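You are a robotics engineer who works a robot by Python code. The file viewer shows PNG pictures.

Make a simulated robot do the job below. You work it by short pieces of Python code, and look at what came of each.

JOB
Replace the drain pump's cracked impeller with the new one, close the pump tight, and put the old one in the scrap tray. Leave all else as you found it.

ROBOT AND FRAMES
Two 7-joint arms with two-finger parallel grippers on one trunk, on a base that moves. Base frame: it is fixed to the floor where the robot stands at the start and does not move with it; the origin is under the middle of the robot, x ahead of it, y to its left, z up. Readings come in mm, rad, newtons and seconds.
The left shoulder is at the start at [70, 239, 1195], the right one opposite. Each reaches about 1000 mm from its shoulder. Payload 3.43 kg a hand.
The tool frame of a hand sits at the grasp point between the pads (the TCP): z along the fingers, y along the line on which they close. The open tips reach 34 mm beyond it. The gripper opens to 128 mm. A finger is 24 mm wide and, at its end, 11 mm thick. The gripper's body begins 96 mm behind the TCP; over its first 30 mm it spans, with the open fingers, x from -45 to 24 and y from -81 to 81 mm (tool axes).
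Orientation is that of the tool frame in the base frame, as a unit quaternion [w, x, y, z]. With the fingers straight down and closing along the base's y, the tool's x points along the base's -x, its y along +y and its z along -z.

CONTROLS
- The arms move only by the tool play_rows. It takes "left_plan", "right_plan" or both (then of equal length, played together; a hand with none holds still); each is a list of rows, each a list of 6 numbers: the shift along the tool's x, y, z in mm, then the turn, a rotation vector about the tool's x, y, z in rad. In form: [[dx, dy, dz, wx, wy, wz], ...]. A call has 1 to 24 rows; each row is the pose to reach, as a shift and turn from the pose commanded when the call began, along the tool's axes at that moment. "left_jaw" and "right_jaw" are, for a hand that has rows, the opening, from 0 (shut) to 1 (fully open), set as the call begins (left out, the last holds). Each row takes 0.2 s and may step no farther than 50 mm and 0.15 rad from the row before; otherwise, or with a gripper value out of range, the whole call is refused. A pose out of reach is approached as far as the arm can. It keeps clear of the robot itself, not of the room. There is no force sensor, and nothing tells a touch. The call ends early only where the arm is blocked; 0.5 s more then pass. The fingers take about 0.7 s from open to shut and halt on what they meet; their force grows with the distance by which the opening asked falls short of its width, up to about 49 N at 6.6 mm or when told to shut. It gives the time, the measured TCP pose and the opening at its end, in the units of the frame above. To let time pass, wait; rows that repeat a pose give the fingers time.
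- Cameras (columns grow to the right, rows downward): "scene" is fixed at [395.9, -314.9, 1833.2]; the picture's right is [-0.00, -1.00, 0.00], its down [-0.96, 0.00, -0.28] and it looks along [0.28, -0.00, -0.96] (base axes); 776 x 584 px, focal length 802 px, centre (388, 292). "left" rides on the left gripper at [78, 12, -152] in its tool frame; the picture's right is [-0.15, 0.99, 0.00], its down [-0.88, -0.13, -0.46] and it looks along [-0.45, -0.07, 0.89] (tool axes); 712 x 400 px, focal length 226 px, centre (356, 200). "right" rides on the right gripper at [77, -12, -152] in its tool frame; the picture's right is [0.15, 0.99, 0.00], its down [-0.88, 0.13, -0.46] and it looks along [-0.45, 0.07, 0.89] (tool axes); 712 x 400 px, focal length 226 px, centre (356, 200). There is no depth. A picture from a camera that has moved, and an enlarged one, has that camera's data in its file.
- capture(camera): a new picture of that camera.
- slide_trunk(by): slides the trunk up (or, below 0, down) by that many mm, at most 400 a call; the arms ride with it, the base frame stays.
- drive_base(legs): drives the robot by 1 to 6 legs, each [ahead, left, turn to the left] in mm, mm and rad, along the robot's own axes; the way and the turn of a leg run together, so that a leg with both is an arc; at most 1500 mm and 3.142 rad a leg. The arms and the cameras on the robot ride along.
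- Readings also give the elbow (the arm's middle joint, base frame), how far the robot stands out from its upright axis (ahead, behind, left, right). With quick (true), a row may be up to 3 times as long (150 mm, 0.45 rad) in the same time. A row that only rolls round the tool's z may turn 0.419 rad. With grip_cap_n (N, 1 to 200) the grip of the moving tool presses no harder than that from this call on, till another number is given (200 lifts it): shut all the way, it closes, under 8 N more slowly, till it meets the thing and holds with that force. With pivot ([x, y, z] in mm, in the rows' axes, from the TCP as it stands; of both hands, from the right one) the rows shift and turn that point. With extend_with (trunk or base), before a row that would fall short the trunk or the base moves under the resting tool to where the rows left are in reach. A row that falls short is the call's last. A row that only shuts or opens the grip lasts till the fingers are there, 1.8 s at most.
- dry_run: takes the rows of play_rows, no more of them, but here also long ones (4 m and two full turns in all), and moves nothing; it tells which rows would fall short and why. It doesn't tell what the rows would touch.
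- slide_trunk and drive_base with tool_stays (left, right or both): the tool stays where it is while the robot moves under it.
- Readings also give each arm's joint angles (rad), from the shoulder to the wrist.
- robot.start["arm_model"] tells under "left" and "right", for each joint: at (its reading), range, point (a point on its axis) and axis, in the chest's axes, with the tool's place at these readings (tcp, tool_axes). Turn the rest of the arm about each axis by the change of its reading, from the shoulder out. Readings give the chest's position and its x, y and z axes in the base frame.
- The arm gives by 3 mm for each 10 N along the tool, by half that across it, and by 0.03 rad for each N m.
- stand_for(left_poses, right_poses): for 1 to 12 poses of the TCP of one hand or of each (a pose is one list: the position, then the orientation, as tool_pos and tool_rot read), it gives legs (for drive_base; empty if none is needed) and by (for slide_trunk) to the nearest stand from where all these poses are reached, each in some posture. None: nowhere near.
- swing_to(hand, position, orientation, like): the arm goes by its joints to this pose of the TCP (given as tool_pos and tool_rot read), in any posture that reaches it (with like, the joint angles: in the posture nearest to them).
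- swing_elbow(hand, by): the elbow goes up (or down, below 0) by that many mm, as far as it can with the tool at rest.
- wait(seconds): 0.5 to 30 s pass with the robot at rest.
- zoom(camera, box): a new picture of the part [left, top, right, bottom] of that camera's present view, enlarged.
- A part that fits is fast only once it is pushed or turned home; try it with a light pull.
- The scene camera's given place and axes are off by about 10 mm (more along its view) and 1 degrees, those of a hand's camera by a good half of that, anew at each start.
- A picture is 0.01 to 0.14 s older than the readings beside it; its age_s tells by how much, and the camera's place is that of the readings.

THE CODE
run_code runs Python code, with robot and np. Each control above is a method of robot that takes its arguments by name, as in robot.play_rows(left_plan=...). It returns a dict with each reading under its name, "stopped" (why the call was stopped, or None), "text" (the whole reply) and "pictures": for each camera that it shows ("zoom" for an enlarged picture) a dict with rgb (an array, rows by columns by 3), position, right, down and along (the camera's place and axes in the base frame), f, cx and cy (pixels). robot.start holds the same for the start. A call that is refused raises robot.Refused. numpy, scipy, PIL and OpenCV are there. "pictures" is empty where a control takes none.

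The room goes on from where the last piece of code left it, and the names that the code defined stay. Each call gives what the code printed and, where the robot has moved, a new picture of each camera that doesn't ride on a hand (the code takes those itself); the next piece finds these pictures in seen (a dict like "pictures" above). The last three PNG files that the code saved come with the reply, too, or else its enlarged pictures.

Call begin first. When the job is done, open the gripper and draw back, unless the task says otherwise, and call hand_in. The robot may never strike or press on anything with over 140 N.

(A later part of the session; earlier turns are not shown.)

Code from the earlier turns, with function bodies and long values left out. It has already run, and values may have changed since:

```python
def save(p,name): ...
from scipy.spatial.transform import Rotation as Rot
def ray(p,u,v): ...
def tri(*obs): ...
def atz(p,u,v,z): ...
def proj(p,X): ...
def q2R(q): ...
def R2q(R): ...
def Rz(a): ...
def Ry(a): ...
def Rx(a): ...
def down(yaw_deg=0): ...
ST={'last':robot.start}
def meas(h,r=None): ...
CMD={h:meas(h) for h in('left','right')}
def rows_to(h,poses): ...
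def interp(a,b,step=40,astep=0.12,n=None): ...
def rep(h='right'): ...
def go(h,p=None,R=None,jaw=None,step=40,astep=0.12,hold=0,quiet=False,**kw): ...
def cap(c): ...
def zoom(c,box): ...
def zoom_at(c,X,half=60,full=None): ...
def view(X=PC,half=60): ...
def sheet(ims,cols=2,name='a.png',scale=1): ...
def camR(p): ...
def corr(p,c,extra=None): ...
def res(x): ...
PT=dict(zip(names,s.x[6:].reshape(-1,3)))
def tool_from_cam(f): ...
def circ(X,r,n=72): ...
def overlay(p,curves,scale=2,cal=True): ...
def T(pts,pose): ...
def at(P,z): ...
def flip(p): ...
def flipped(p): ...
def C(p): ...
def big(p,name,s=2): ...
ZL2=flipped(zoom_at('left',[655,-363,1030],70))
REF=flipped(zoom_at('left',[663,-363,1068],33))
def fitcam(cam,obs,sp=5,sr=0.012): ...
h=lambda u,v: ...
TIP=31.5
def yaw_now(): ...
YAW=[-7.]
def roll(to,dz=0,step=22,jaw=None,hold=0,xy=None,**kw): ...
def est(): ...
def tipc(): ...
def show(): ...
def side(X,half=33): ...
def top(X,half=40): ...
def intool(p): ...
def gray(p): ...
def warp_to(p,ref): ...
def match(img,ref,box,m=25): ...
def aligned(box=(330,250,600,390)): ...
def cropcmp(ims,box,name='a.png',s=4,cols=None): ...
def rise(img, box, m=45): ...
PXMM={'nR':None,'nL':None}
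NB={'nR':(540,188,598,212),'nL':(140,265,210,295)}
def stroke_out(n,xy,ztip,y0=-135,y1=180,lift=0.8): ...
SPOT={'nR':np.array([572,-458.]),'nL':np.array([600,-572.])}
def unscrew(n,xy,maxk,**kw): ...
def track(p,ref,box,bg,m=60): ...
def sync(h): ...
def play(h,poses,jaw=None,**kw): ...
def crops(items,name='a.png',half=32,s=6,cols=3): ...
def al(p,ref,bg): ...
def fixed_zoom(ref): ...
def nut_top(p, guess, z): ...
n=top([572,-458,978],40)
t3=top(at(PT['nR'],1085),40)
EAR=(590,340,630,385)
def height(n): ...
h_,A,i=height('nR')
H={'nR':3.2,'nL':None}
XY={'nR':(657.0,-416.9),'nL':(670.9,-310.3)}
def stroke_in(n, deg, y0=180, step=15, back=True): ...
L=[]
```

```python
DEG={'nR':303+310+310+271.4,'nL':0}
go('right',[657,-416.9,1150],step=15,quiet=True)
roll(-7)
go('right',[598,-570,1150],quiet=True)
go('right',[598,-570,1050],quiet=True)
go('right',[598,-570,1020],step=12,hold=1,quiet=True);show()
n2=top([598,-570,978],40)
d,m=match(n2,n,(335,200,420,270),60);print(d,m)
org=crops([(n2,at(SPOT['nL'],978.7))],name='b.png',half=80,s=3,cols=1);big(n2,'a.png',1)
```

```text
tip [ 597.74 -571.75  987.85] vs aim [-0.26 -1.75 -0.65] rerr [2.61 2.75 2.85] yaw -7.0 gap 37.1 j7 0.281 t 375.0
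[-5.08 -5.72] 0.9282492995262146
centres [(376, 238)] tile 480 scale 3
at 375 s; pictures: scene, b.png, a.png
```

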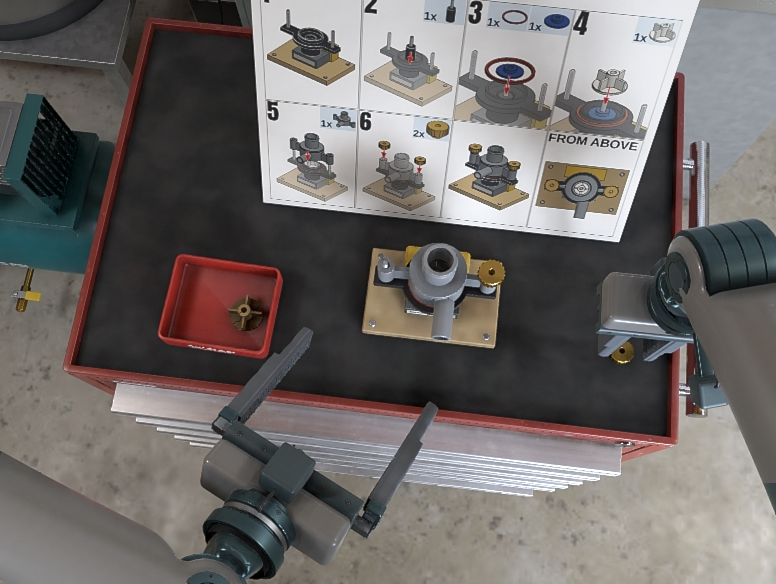

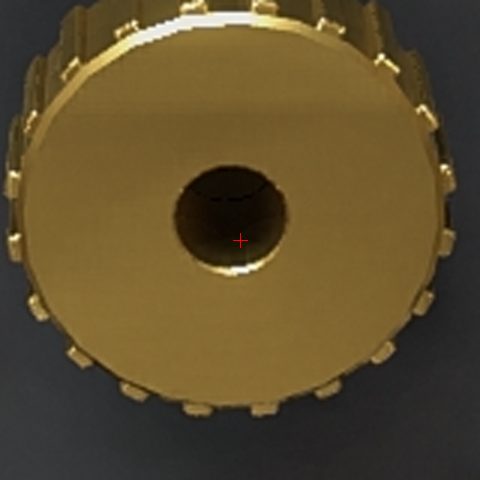

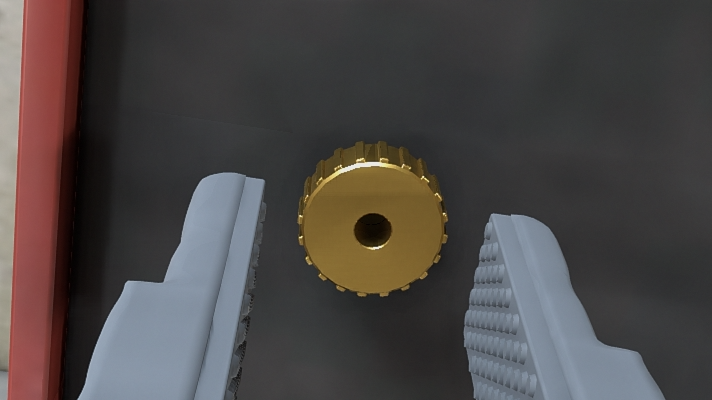

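```python
e=atz(intool(n2),373,231.7,TIP+9.6);print(e)
p=CMD['right'][0]+CMD['right'][1]@[e[0],e[1],0]
go('right',[p[0],p[1],968.8+TIP],step=8,hold=1,quiet=True);show()
go('right',jaw=0,hold=4,quiet=True);show()
go('right',CMD['right'][0]+[0,0,20],step=8,quiet=True)
go('right',[598,-560,1165],quiet=True)
go('right',[670.9,-310.3,1165],quiet=True)
roll(173,step=15)
go('right',[670.9,-310.3,1082+TIP],step=10,hold=1,quiet=True);show()
t4=top(at(PT['nL'],1085),40);h_,A,i=height('nL');print(h_,i)
sheet([t3,t4],name='a.png');cropcmp([A],(60,140,230,340),s=4,name='b.png')
```

```text
[ 0.86  1.01 41.1 ]
tip [ 596.61 -569.53  967.42] vs aim [-0.66 -0.64 -1.38] rerr [2.21 1.83 2.73] yaw -7.0 gap 37.1 j7 0.295 t 376.1
tip [ 596.91 -569.54  967.64] vs aim [-0.36 -0.64 -1.16] rerr [3.24 2.87 2.81] yaw -7.0 gap 24.3 j7 0.291 t 377.4
tip [ 669.82 -311.19 1082.05] vs aim [-1.08 -0.89  0.05] rerr [-1.02  5.   -1.81] yaw 173.0 gap 24.3 j7 -2.358 t 386.4
12.871382211894609 (0.3, 0.85, array([-0.59, -0.8 ], dtype=float32), 0.98)
at 386 s; pictures: scene, a.png, b.png
```

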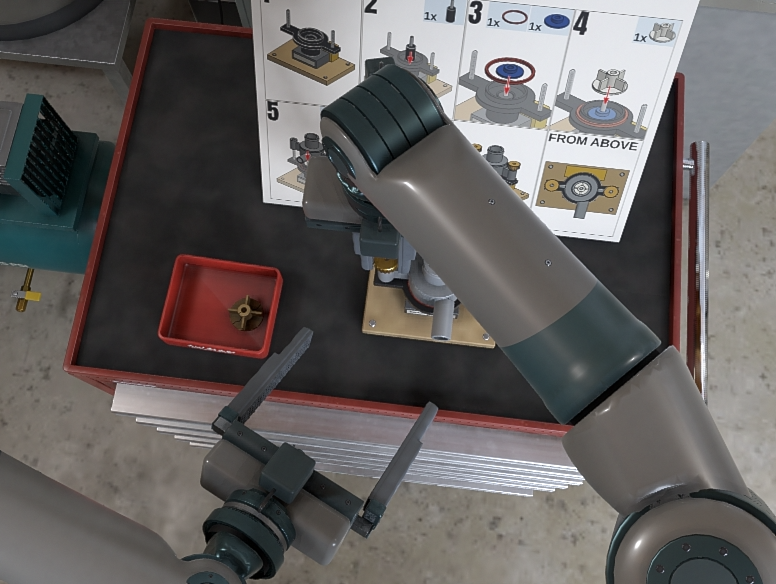

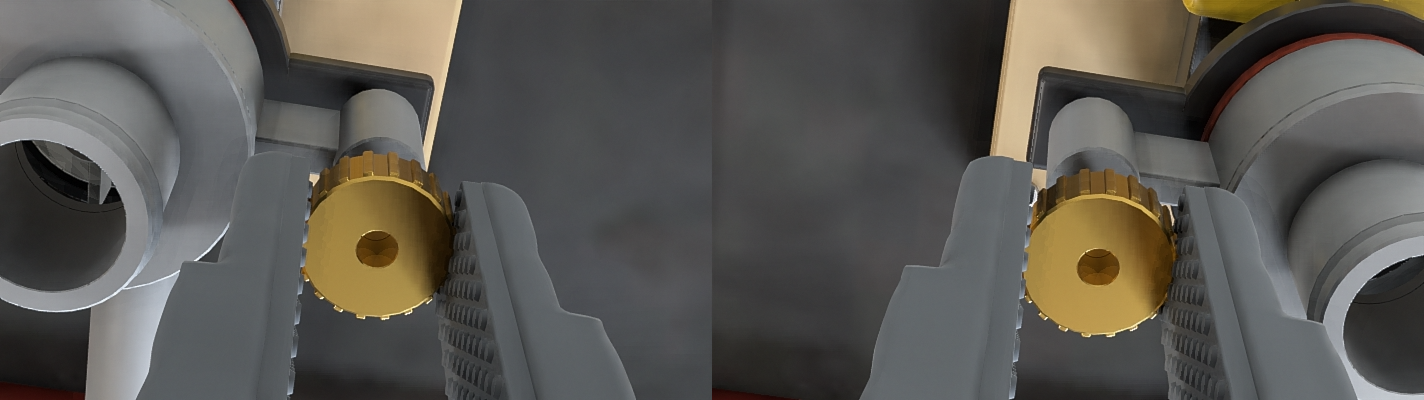

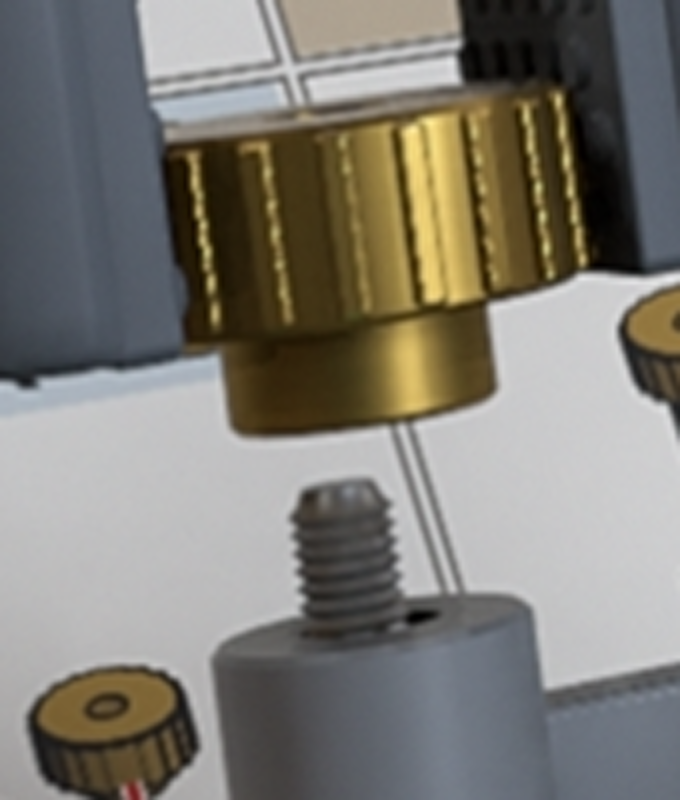

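```python
go('right',[672.2,-309.0,1080.5+TIP],step=1.3,hold=1,quiet=True);show()
t4=top(at(PT['nL'],1085),40);h_,A,i=height('nL');print(h_,i)
sheet([t3,t4],name='a.png');cropcmp([A],(60,140,230,340),s=4,name='b.png')
```

```text
tip [ 671.67 -309.1  1080.65] vs aim [-0.53 -0.1   0.15] rerr [-0.18  6.33 -2.21] yaw 173.0 gap 24.3 j7 -2.358 t 387.1
11.61723049777824 (-7.4, 0.86, array([-0.56, -0.84], dtype=float32), 0.98)
at 387 s; pictures: scene, a.png, b.png
```

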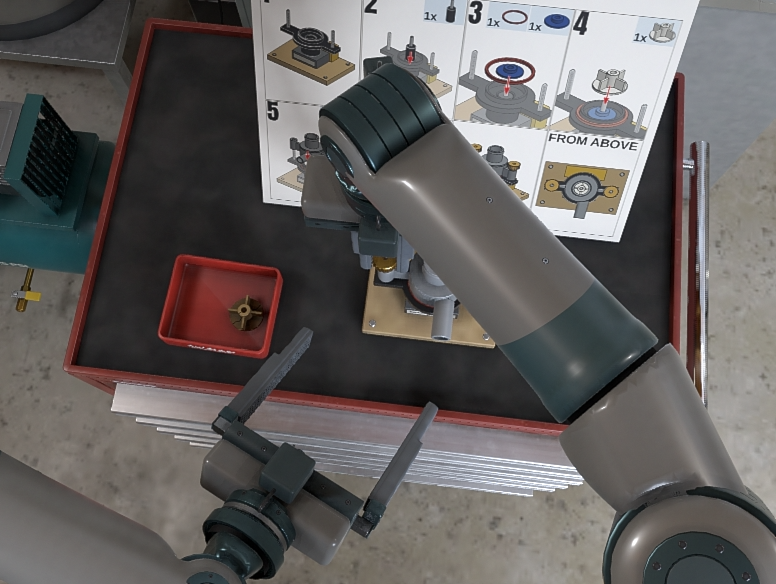

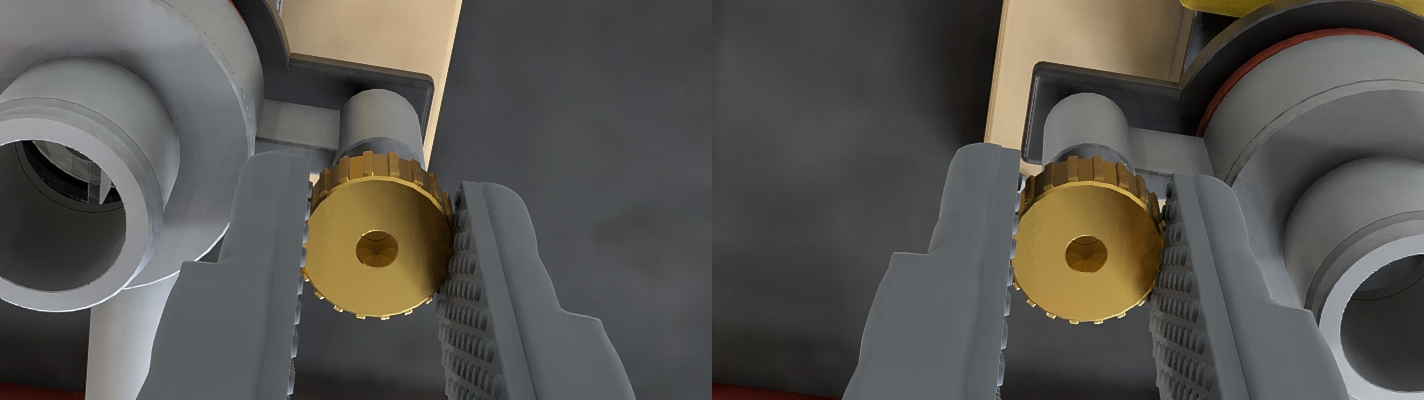

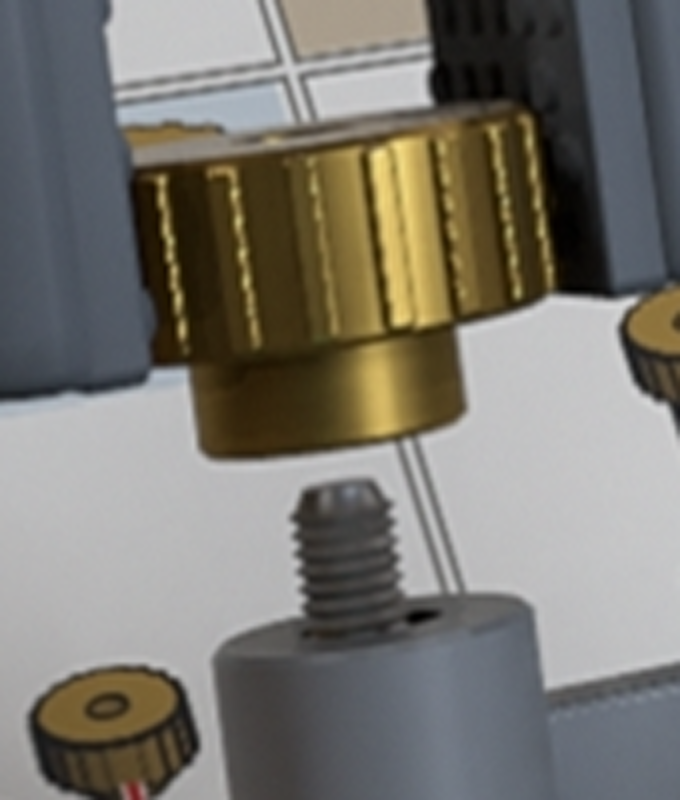

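```python
for zt in (1078,1075.5,1073.2,1071.7):
    go('right',[672.1,-309.1,zt+TIP],step=1.3,hold=1,quiet=True);h_,A,i=height('nL');print(zt,h_,i)
    if h_-(zt-1069)>2.5:break
L=[A];show()
if h_<4.6:
    roll(-7,dz=-0.5,step=7.5,xy=(671.0,-310.0));h_,A,i=height('nL');print('half turn',h_,i);L.append(A);show()
    roll(-130,dz=-0.3,step=7.5);show()
    go('right',jaw=37/128,hold=3,quiet=True)
    go('right',[671.2,-309.9,1073+TIP],quiet=True)
    roll(180,step=23);h_,A,i=height('nL');print('0.84 turn',h_,i);L.append(A);show();H['nL']=h_;DEG['nL']=303
cropcmp(L,(70,170,220,340),s=3)
```

```text
1078 8.986871647657019 (-5.8, 0.87, array([-0.76, -0.94], dtype=float32), 0.98)
1075.5 6.843219008291702 (-4.2, 0.88, array([-0.64, -0.91], dtype=float32), 0.98)
1073.2 4.160661448854487 (-3.7, 0.88, array([-0.21, -1.  ], dtype=float32), 0.98)
1071.7 4.148176969839503 (-4.4, 0.88, array([-1.31, -1.19], dtype=float32), 0.98)
tip [ 672.18 -308.27 1073.67] vs aim [0.08 0.83 1.97] rerr [0.04 5.26 3.02] yaw 173.0 gap 24.2 j7 -2.365 t 390.4
half turn 3.6446617312408085 (-3.8, 0.89, array([-1.05, -1.07], dtype=float32), 0.98)
tip [ 670.66 -310.13 1072.79] vs aim [-0.34 -0.13  1.59] rerr [ 2.25 -1.7   5.26] yaw -7.0 gap 24.2 j7 0.679 t 395.7
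tip [ 672.23 -308.39 1072.62] vs aim [1.23 1.61 1.72] rerr [2.31 0.5  9.18] yaw -130.0 gap 24.2 j7 2.808 t 399.6
0.84 turn 3.403362957893182 (-4.4, 0.87, array([-0.84, -1.  ], dtype=float32), 0.98)
tip [ 670.23 -311.61 1072.53] vs aim [-0.97 -1.71 -0.47] rerr [-2.22  3.2  -0.78] yaw 180.0 gap 37.5 j7 -2.473 t 404.7
at 405 s; pictures: scene, a.png
```

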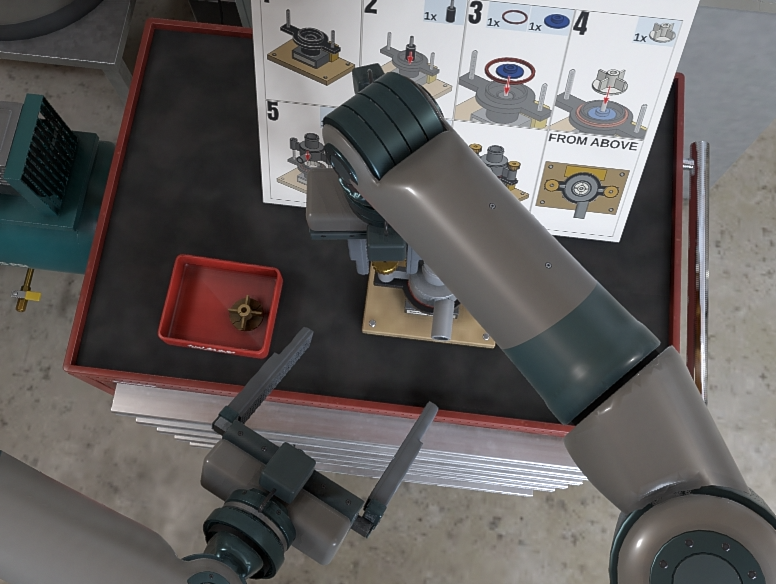

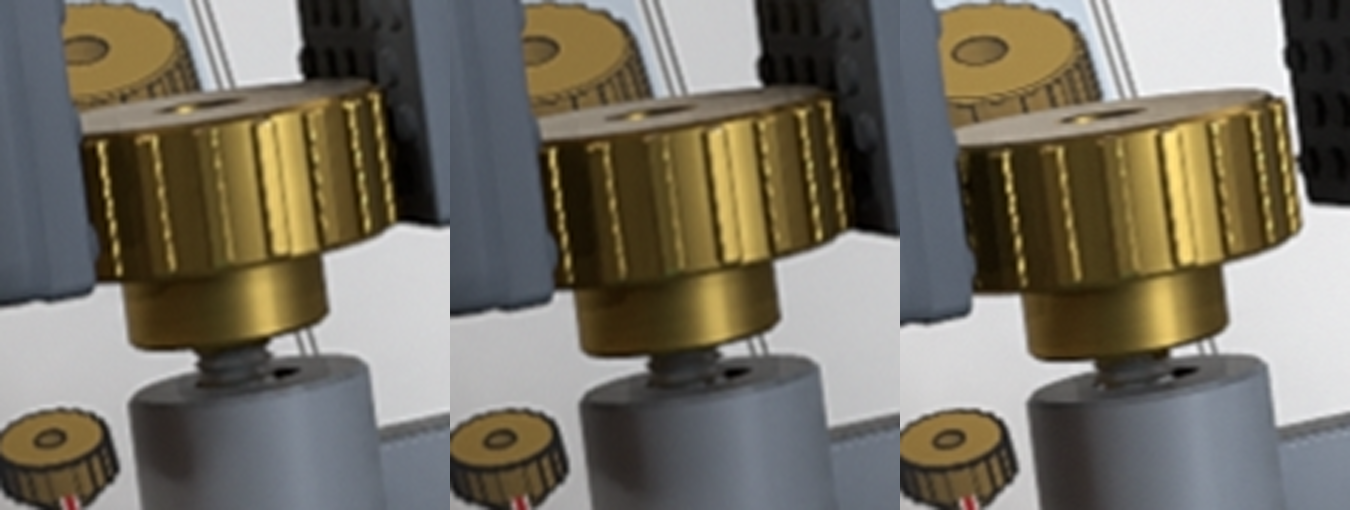

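```python
XY['nL']=(671.1,-309.9)
L=[]
for k in range(3):
    L.append(stroke_in('nL',300));DEG['nL']+=300
print(DEG)
cropcmp([REF]+L,(70,190,220,340),s=2.6)
```

```text
tip [ 671.56 -310.52 1071.1 ] vs aim [ 0.46 -0.62 -1.79] rerr [ 1.14 -2.5   1.63] yaw -120 gap 24.4 j7 2.646 t 411.1
nL turned 300 expected 2.57 height 2.51 (-3.6, 0.88, array([-0.78, -0.89], dtype=float32), 0.98)
tip [ 671.57 -310.38 1070.92] vs aim [ 0.47 -0.48 -1.07] rerr [ 2.17 -2.87  3.54] yaw -120 gap 24.2 j7 2.644 t 422.6
nL turned 300 expected 1.67 height 1.64 (-2.6, 0.89, array([-0.29, -0.9 ], dtype=float32), 0.98)
tip [ 670.83 -309.82 1070.82] vs aim [-0.27  0.08 -0.3 ] rerr [2.23 1.01 1.89] yaw -120 gap 24.0 j7 2.641 t 434.0
nL turned 300 expected 0.8 height 0.91 (-1.9, 0.98, array([-0.69, -0.86], dtype=float32), 0.98)
{'nR': 1194.4, 'nL': 1203}
at 439 s; pictures: scene, a.png
```

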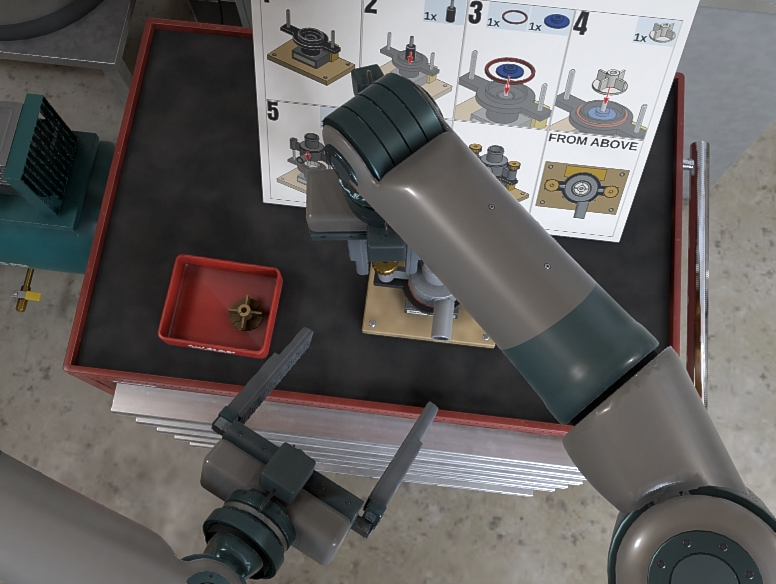

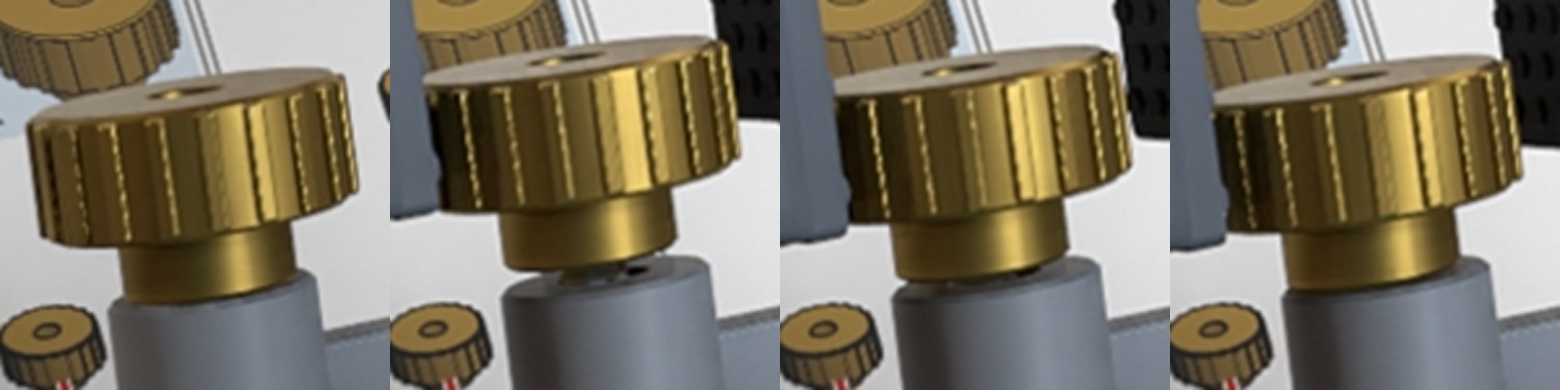

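```python
from scipy.ndimage import map_coordinates
def nutpic(): return zoom('right',[300,180,442,260])
def ribphase(p):
    q=intool(p);rgb=np.asarray(p['rgb']).astype(float);g=rgb[...,0]-rgb[...,2]
    # centre from the hole, by a search for the best brass disc edge
    best=None;th=np.radians(np.arange(125,236,1.0))
    def samp(c,r,t):
        P=np.c_[c[0]+r*np.cos(t),c[1]+r*np.sin(t),np.full(len(t),22.0)];uv=np.array([proj(q,x) for x in P]);return map_coordinates(g,[uv[:,1]-.5,uv[:,0]-.5],order=1)
    t2=th[::4]
    for cx in np.arange(-3,3.1,0.25):
        for cy in np.arange(-0.5,1.6,0.5):
            sc=samp((cx,cy),12.4,t2).mean()-samp((cx,cy),13.9,t2).mean()+0.3*(samp((cx,cy),12.7,t2).mean()-samp((cx,cy),13.6,t2).mean())
            if best is None or sc>best[0]:best=(sc,cx,cy)
    c=best[1:];s=sum(samp(c,r,th) for r in(13.0,13.2,13.4));s=s-np.polyval(np.polyfit(th,s,2),th)
    F=(s*np.hanning(len(th))*np.exp(20j*th)).sum();return round(float(np.degrees(np.angle(F))/20),1),round(float(abs(F))),c
def twist():
    p,R,f=est();a=Rot.from_matrix(R@CMD['right'][1].T).as_rotvec()[2];b=Rot.from_matrix(meas('right')[1]@CMD['right'][1].T).as_rotvec()[2];return round(500*(a+b),1)
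def grip_nut(n):
    go('right',[*XY[n],1070.2+H[n]+TIP],quiet=True);go('right',jaw=0,hold=3,quiet=True)
    p=nutpic();print('start twist',twist(),'rib',ribphase(p));return p
def tighten(n,total,inc=25,lim=14):
    P=[];done=0
    while done<total:
        r=roll(YAW[0]-inc,dz=-inc/360,step=6,hold=1);done+=inc;DEG[n]+=inc;p=nutpic();P.append(p);tw=twist()
        print(n,'deg',round(DEG[n]),'yaw',round(YAW[0]),'twist',tw,'rib',ribphase(p),'gap',ST['last']['right_finger_gap'])
        if tw>lim or r['stopped']:break
    return P
p0=grip_nut('nL');P=tighten('nL',150)
sheet([p0,P[-1]],name='a.png')
```

```text
start twist 1.8 rib (-0.0, 2912, (np.float64(0.25), np.float64(0.0)))
nL deg 1228 yaw 155 twist 9.2 rib (0.3, 2976, (np.float64(0.25), np.float64(0.0))) gap 24.3
nL deg 1253 yaw 130 twist 5.9 rib (0.2, 3914, (np.float64(0.25), np.float64(0.0))) gap 24.3
nL deg 1278 yaw 105 twist 6.9 rib (-0.0, 3760, (np.float64(0.25), np.float64(0.0))) gap 24.3
nL deg 1303 yaw 80 twist 7.9 rib (-0.1, 3893, (np.float64(0.25), np.float64(0.0))) gap 24.3
nL deg 1328 yaw 55 twist 9.3 rib (-0.1, 3151, (np.float64(0.25), np.float64(0.0))) gap 24.3
nL deg 1353 yaw 30 twist 7.2 rib (-0.4, 2771, (np.float64(0.0), np.float64(0.0))) gap 24.3
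at 449 s; pictures: scene, a.png
```

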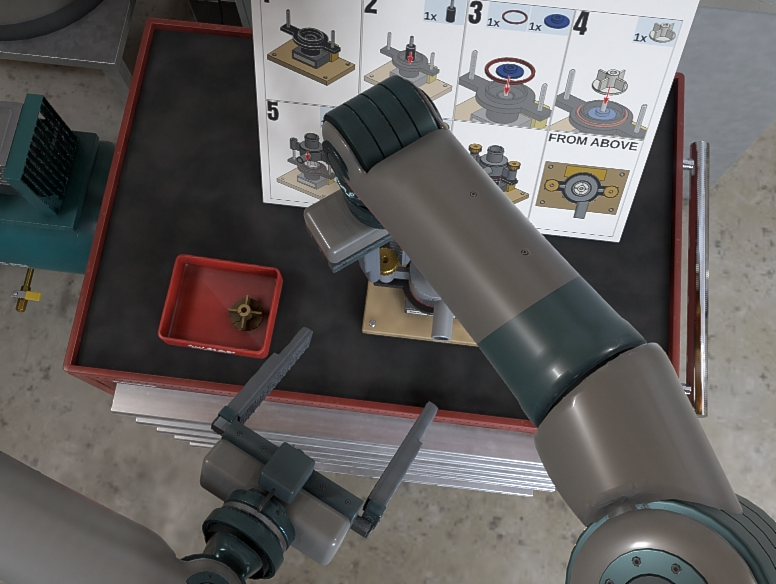

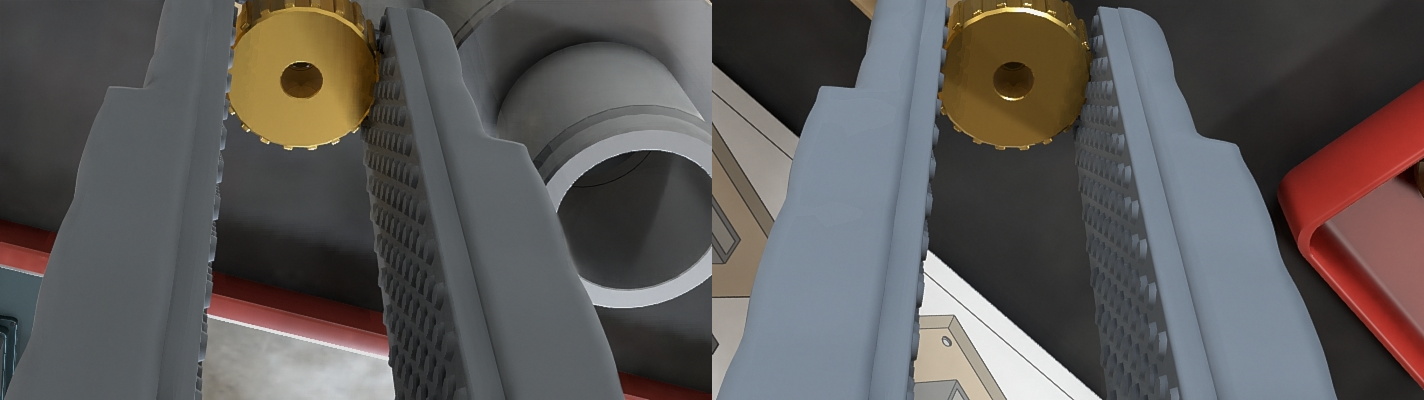

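```python
def switch(n):
    go('right',jaw=37/128,hold=3,quiet=True)
    go('right',[*CMD['right'][0][:2],1145],step=15,quiet=True)
    go('right',[*XY[n],1145],quiet=True)
    roll(180,step=23)
    go('right',[*XY[n],1090+TIP],step=15,quiet=True)
    go('right',[*XY[n],1070.2+H[n]+TIP],step=8,quiet=True)
    for k in H:
        h_,A,i=height(k);print(k,'height',round(h_,2),i);H[k]=max(h_,0)
    return A
def nutpic(): return zoom('right',[289,158,431,238])
H['nL']=0.4
switch('nR')
p0=grip_nut('nR');P=tighten('nR',225,lim=18)
sheet([p0,P[-1]],name='a.png')
```

```text
nR height 0.74 (-0.7, 0.8, array([-0.21, -0.32], dtype=float32), 0.97)
nL height 0.45 (-2.2, 0.86, array([-0.53, -0.81], dtype=float32), 0.97)
start twist 6.9 rib (-4.6, 2338, (np.float64(-0.5), np.float64(0.0)))
nR deg 1219 yaw 155 twist 1.9 rib (-4.4, 2745, (np.float64(-0.5), np.float64(0.0))) gap 24.0
nR deg 1244 yaw 130 twist 6.1 rib (-4.6, 2570, (np.float64(-0.5), np.float64(0.0))) gap 24.0
nR deg 1269 yaw 105 twist 8.3 rib (-4.7, 3134, (np.float64(-0.5), np.float64(0.0))) gap 24.0
nR deg 1294 yaw 80 twist 6.1 rib (-5.1, 3537, (np.float64(-0.5), np.float64(0.0))) gap 24.0
nR deg 1319 yaw 55 twist 8.4 rib (-5.4, 2616, (np.float64(-0.5), np.float64(0.0))) gap 24.0
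nR deg 1344 yaw 30 twist 3.9 rib (8.6, 519, (np.float64(-2.25), np.float64(-0.5))) gap 24.0
nR deg 1369 yaw 5 twist 3.1 rib (-5.1, 2039, (np.float64(-0.75), np.float64(0.0))) gap 24.0
nR deg 1394 yaw -20 twist 2.4 rib (-5.2, 2349, (np.float64(-0.75), np.float64(0.0))) gap 24.0
nR deg 1419 yaw -45 twist 4.5 rib (-5.4, 2601, (np.float64(-0.75), np.float64(0.0))) gap 24.0
at 471 s; pictures: scene, a.png
```

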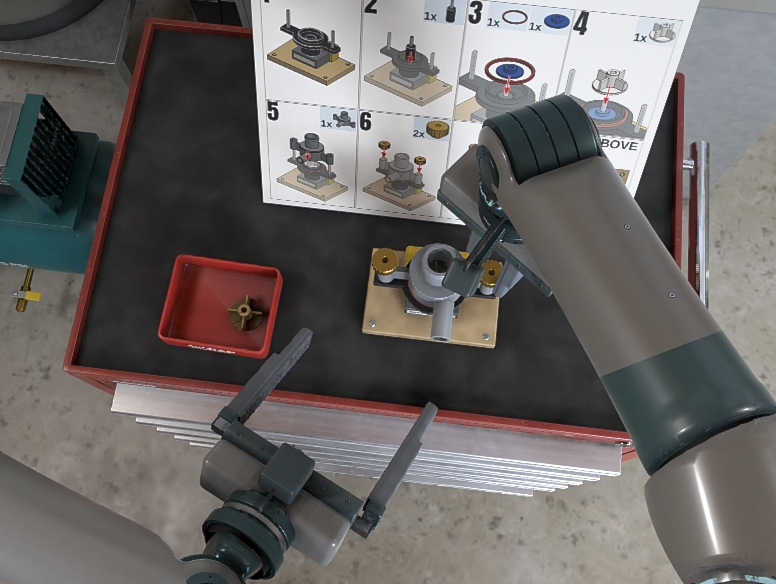

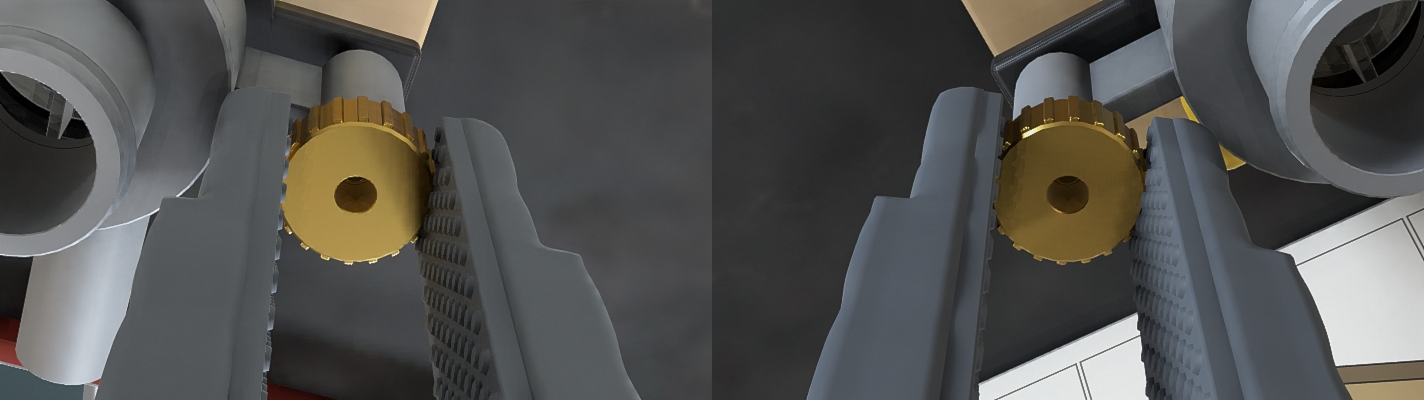

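```python
H['nR']=0.1
switch('nL')
p0=grip_nut('nL');P=tighten('nL',175,lim=16)
sheet([p0,P[-1]],name='a.png')
h_,A,i=height('nL');print(h_,i);cropcmp([REF,A],(60,80,660,400),s=1.3,name='b.png')
```

```text
nR height 0.15 (-1.1, 0.93, array([0.44, 0.17], dtype=float32), 0.97)
nL height 0.41 (-2.1, 0.88, array([-0.23, -0.98], dtype=float32), 0.98)
start twist -1.5 rib (5.2, 2904, (np.float64(-0.25), np.float64(0.0)))
nL deg 1378 yaw 155 twist 4.8 rib (5.4, 3102, (np.float64(-0.25), np.float64(0.0))) gap 24.5
nL deg 1403 yaw 130 twist 9.9 rib (5.1, 3645, (np.float64(-0.25), np.float64(0.0))) gap 24.5
nL deg 1428 yaw 105 twist 6.2 rib (4.9, 3911, (np.float64(-0.25), np.float64(0.0))) gap 24.5
nL deg 1453 yaw 80 twist 7.0 rib (4.8, 3405, (np.float64(-0.25), np.float64(0.0))) gap 24.5
nL deg 1478 yaw 55 twist 11.3 rib (4.5, 3161, (np.float64(-0.25), np.float64(0.0))) gap 24.5
nL deg 1503 yaw 30 twist 8.5 rib (4.3, 2608, (np.float64(-0.25), np.float64(0.0))) gap 24.5
nL deg 1528 yaw 5 twist 13.7 rib (4.2, 2403, (np.float64(-0.5), np.float64(0.0))) gap 24.5
0.1839886494949613 (0.3, 0.93, array([ 0.22, -0.96], dtype=float32), 0.98)
at 491 s; pictures: scene, a.png, b.png
```

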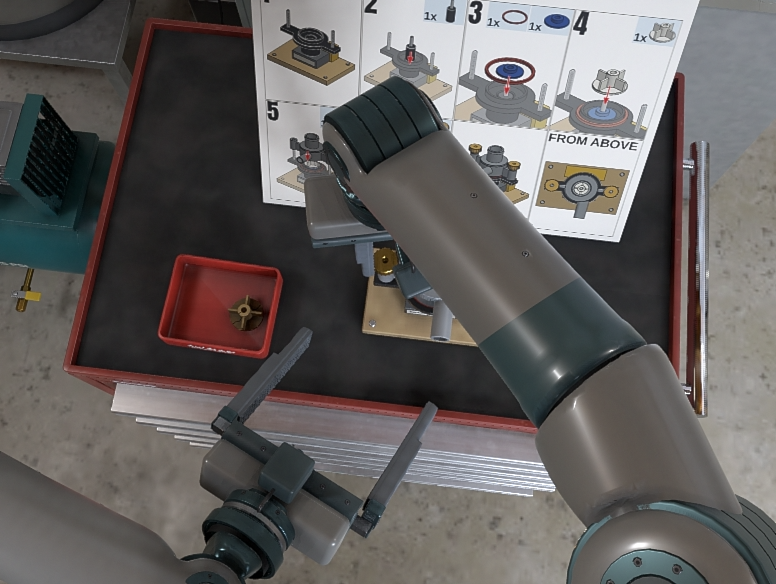

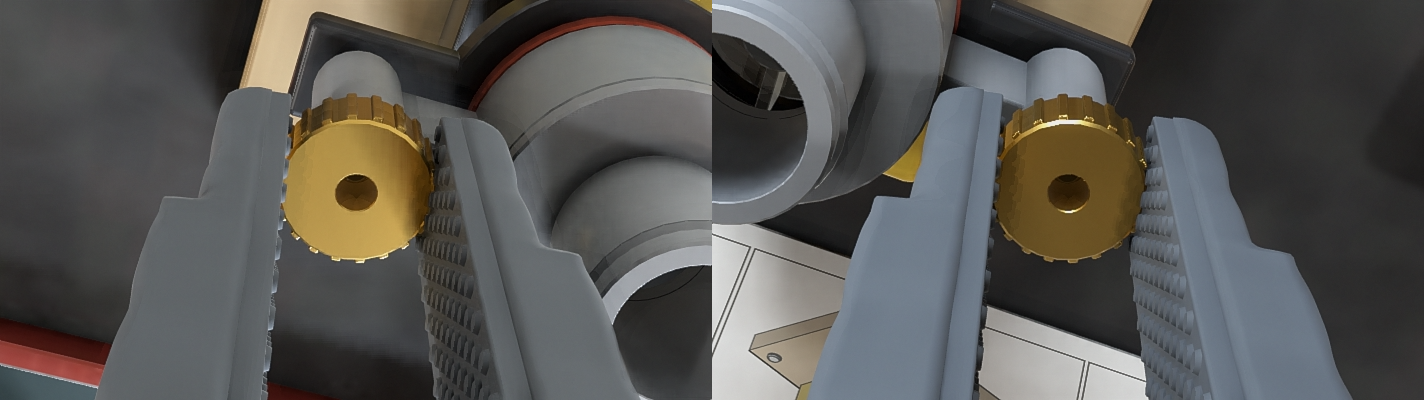

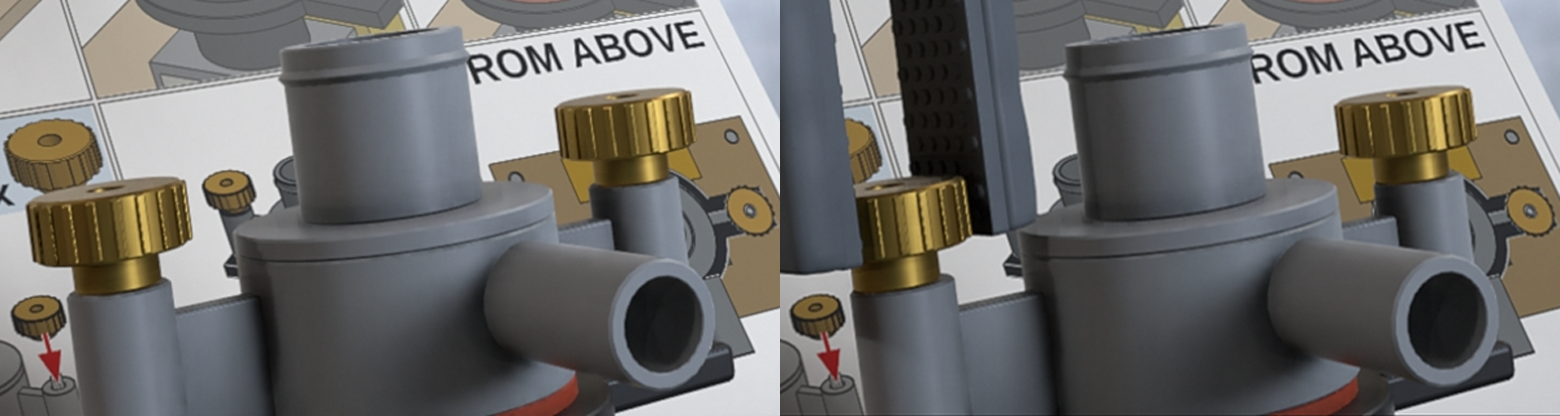

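```python
def tighten(n,total,inc=12,lim=22,rib0=None):
    P=[];done=0
    while done<total:
        r=roll(YAW[0]-inc,dz=-inc/360,step=4,hold=1);done+=inc;DEG[n]+=inc;p=nutpic();P.append(p);tw=twist();rb=ribphase(p)
        print(n,'deg',round(DEG[n]),'yaw',round(YAW[0]),'twist',tw,'rib',rb[:2],'gap',ST['last']['right_finger_gap'])
        if tw>lim or r['stopped']:break
        if rib0 is not None and rb[1]>1500 and abs((rb[0]-rib0+9)%18-9)>3:print('slips');break
    return P
P=tighten('nL',60,rib0=4.2)
sheet([p0,P[-1]],name='a.png')
```

```text
nL deg 1540 yaw -7 twist 12.5 rib (4.0, 2666) gap 24.5
nL deg 1552 yaw -19 twist 11.3 rib (3.8, 2500) gap 24.5
nL deg 1564 yaw -31 twist 14.7 rib (3.7, 3073) gap 24.5
nL deg 1576 yaw -43 twist 18.3 rib (1.5, 1968) gap 24.5
nL deg 1588 yaw -55 twist 14.7 rib (2.7, 658) gap 24.6
at 496 s; pictures: scene, a.png
```

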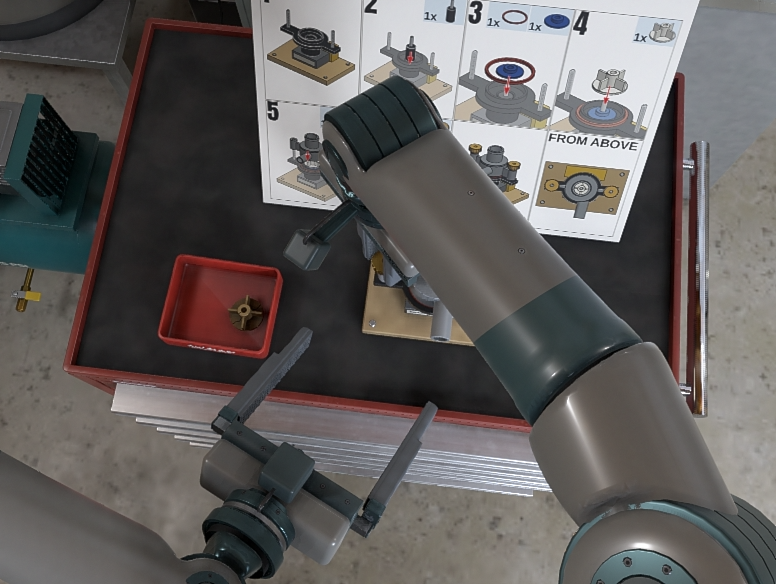

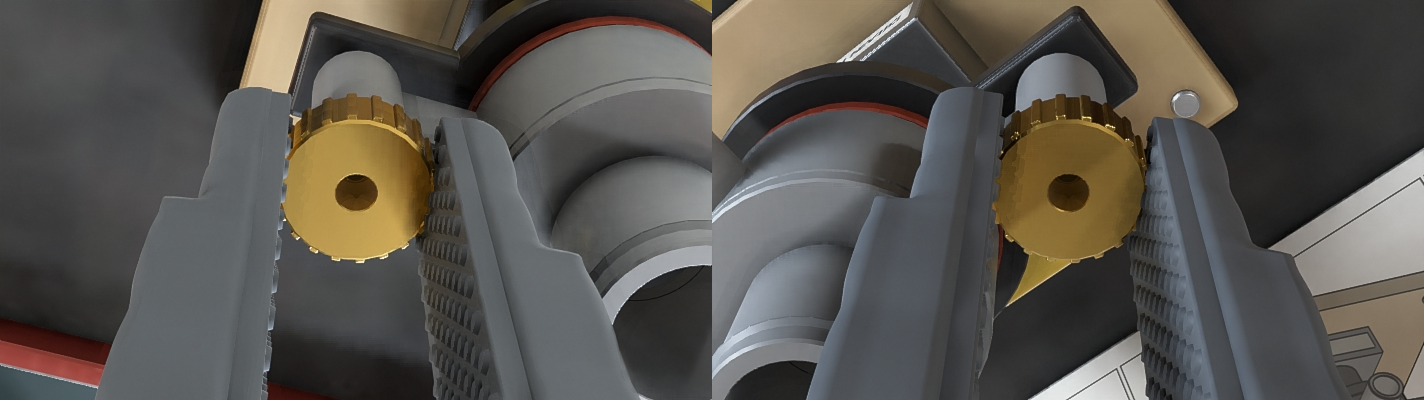

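```python
H['nL']=0
switch('nR')
p0=grip_nut('nR');P=tighten('nR',120,inc=20,lim=20)
sheet([p0,P[-1]],name='a.png')
```

```text
nR height 0.21 (-1.6, 0.93, array([-0.23, -0.45], dtype=float32), 0.97)
nL height -0.13 (-2.8, 0.92, array([ 0.03, -0.87], dtype=float32), 0.98)
start twist 2.5 rib (5.4, 2760, (np.float64(-0.5), np.float64(0.5)))
nR deg 1439 yaw 160 twist 10.4 rib (3.3, 3130) gap 24.8
nR deg 1459 yaw 140 twist 13.9 rib (3.1, 3257) gap 24.8
nR deg 1479 yaw 120 twist 11.1 rib (-1.1, 3593) gap 24.8
nR deg 1499 yaw 100 twist 8.9 rib (4.4, 3992) gap 24.3
nR deg 1519 yaw 80 twist 8.3 rib (3.7, 3991) gap 24.3
nR deg 1539 yaw 60 twist 11.9 rib (3.0, 2552) gap 24.3
at 514 s; pictures: scene, a.png
```

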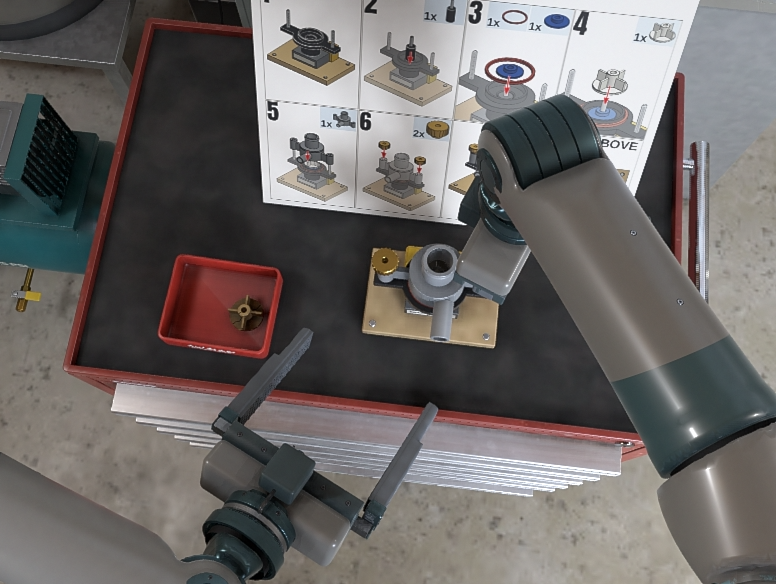

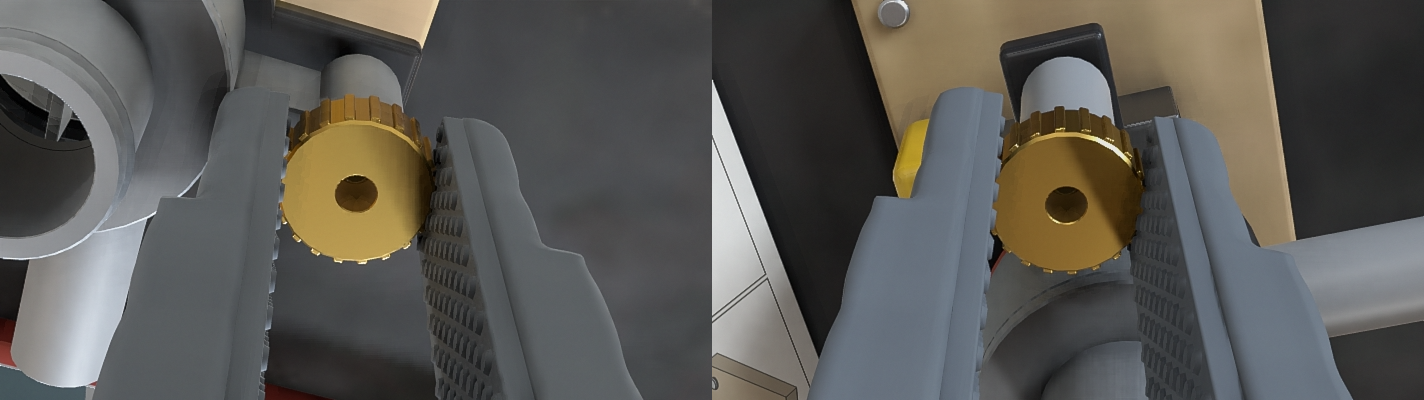

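```python
P=tighten('nR',35,inc=7,lim=24)
sheet([P[0],P[-1]],name='a.png')
```

```text
nR deg 1546 yaw 53 twist 13.3 rib (2.6, 2618) gap 24.3
nR deg 1553 yaw 46 twist 13.7 rib (1.7, 2171) gap 24.4
nR deg 1560 yaw 39 twist 16.5 rib (-1.5, 1845) gap 24.4
nR deg 1567 yaw 32 twist 17.1 rib (-1.8, 1113) gap 24.4
nR deg 1574 yaw 25 twist 16.4 rib (-4.6, 169) gap 24.4
at 518 s; pictures: scene, a.png
```

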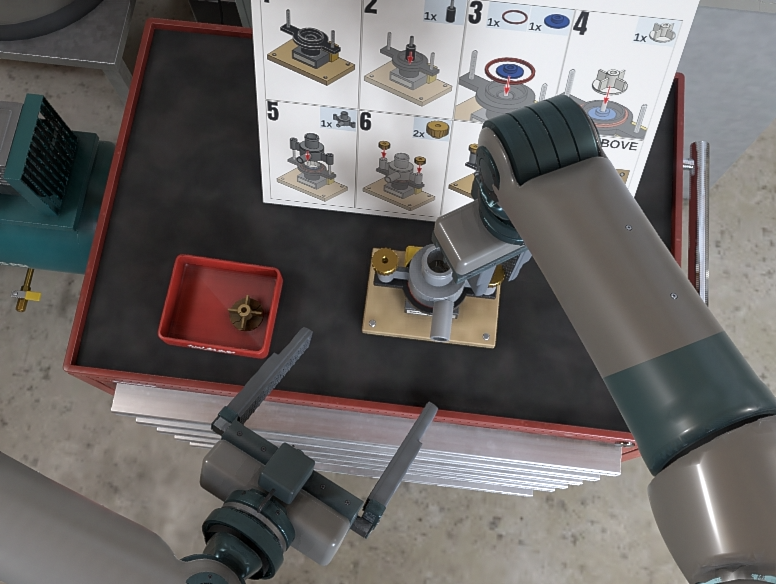

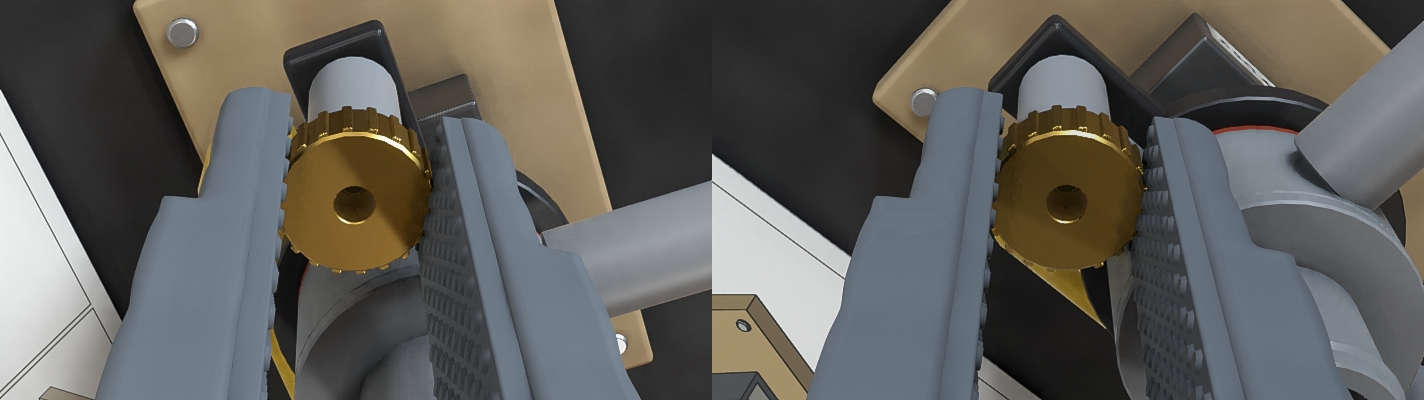

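```python
go('right',jaw=37/128,hold=3,quiet=True)
go('right',[*CMD['right'][0][:2],1165],step=15,quiet=True)
for k in H:
    h_,A,i=height(k);print(k,'height',round(h_,2),i)
cropcmp([REF,A],(60,80,660,400),s=1.3,name='b.png')
z=flipped(zoom_at('left',[655,-363,1030],70));w=warp_to(z,ZL2)
for nm,bx in dict(earL=(225,240,295,268),flange=(300,238,420,256),earR=(425,196,464,216),lugL=(220,170,265,240),nutL=(205,130,270,170),nutR=(395,100,452,135),inlet=(298,78,370,150),outlet=(372,155,460,210),motor=(290,280,440,355)).items():print(nm,match(w,ZL2,bx,8))
cropcmp([ZL2,al(z,ZL2,(225,238,420,300))],(195,70,475,280),s=2.8,name='a.png')
```

```text
nR height -0.06 (0.0, 0.78, array([-0.23, -0.41], dtype=float32), 0.98)
nL height -0.17 (-2.6, 0.94, array([-0.39, -1.06], dtype=float32), 0.98)
earL (array([-1.73, -1.78], dtype=float32), 0.9746739864349365)
flange (array([-1.86, -1.2 ], dtype=float32), 0.9931830167770386)
earR (array([-0.72, -1.57], dtype=float32), 0.9740920662879944)
lugL (array([-1.  , -1.87], dtype=float32), 0.9576110243797302)
nutL (array([-2.21, -1.5 ], dtype=float32), 0.9560120701789856)
nutR (array([-1.38, -1.31], dtype=float32), 0.9300686120986938)
inlet (array([-0.38, -1.74], dtype=float32), 0.9618162512779236)
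outlet (array([-0.81, -1.67], dtype=float32), 0.9837098717689514)
motor (array([-2.21, -1.45], dtype=float32), 0.9853184819221497)
at 521 s; pictures: scene, b.png, a.png
```

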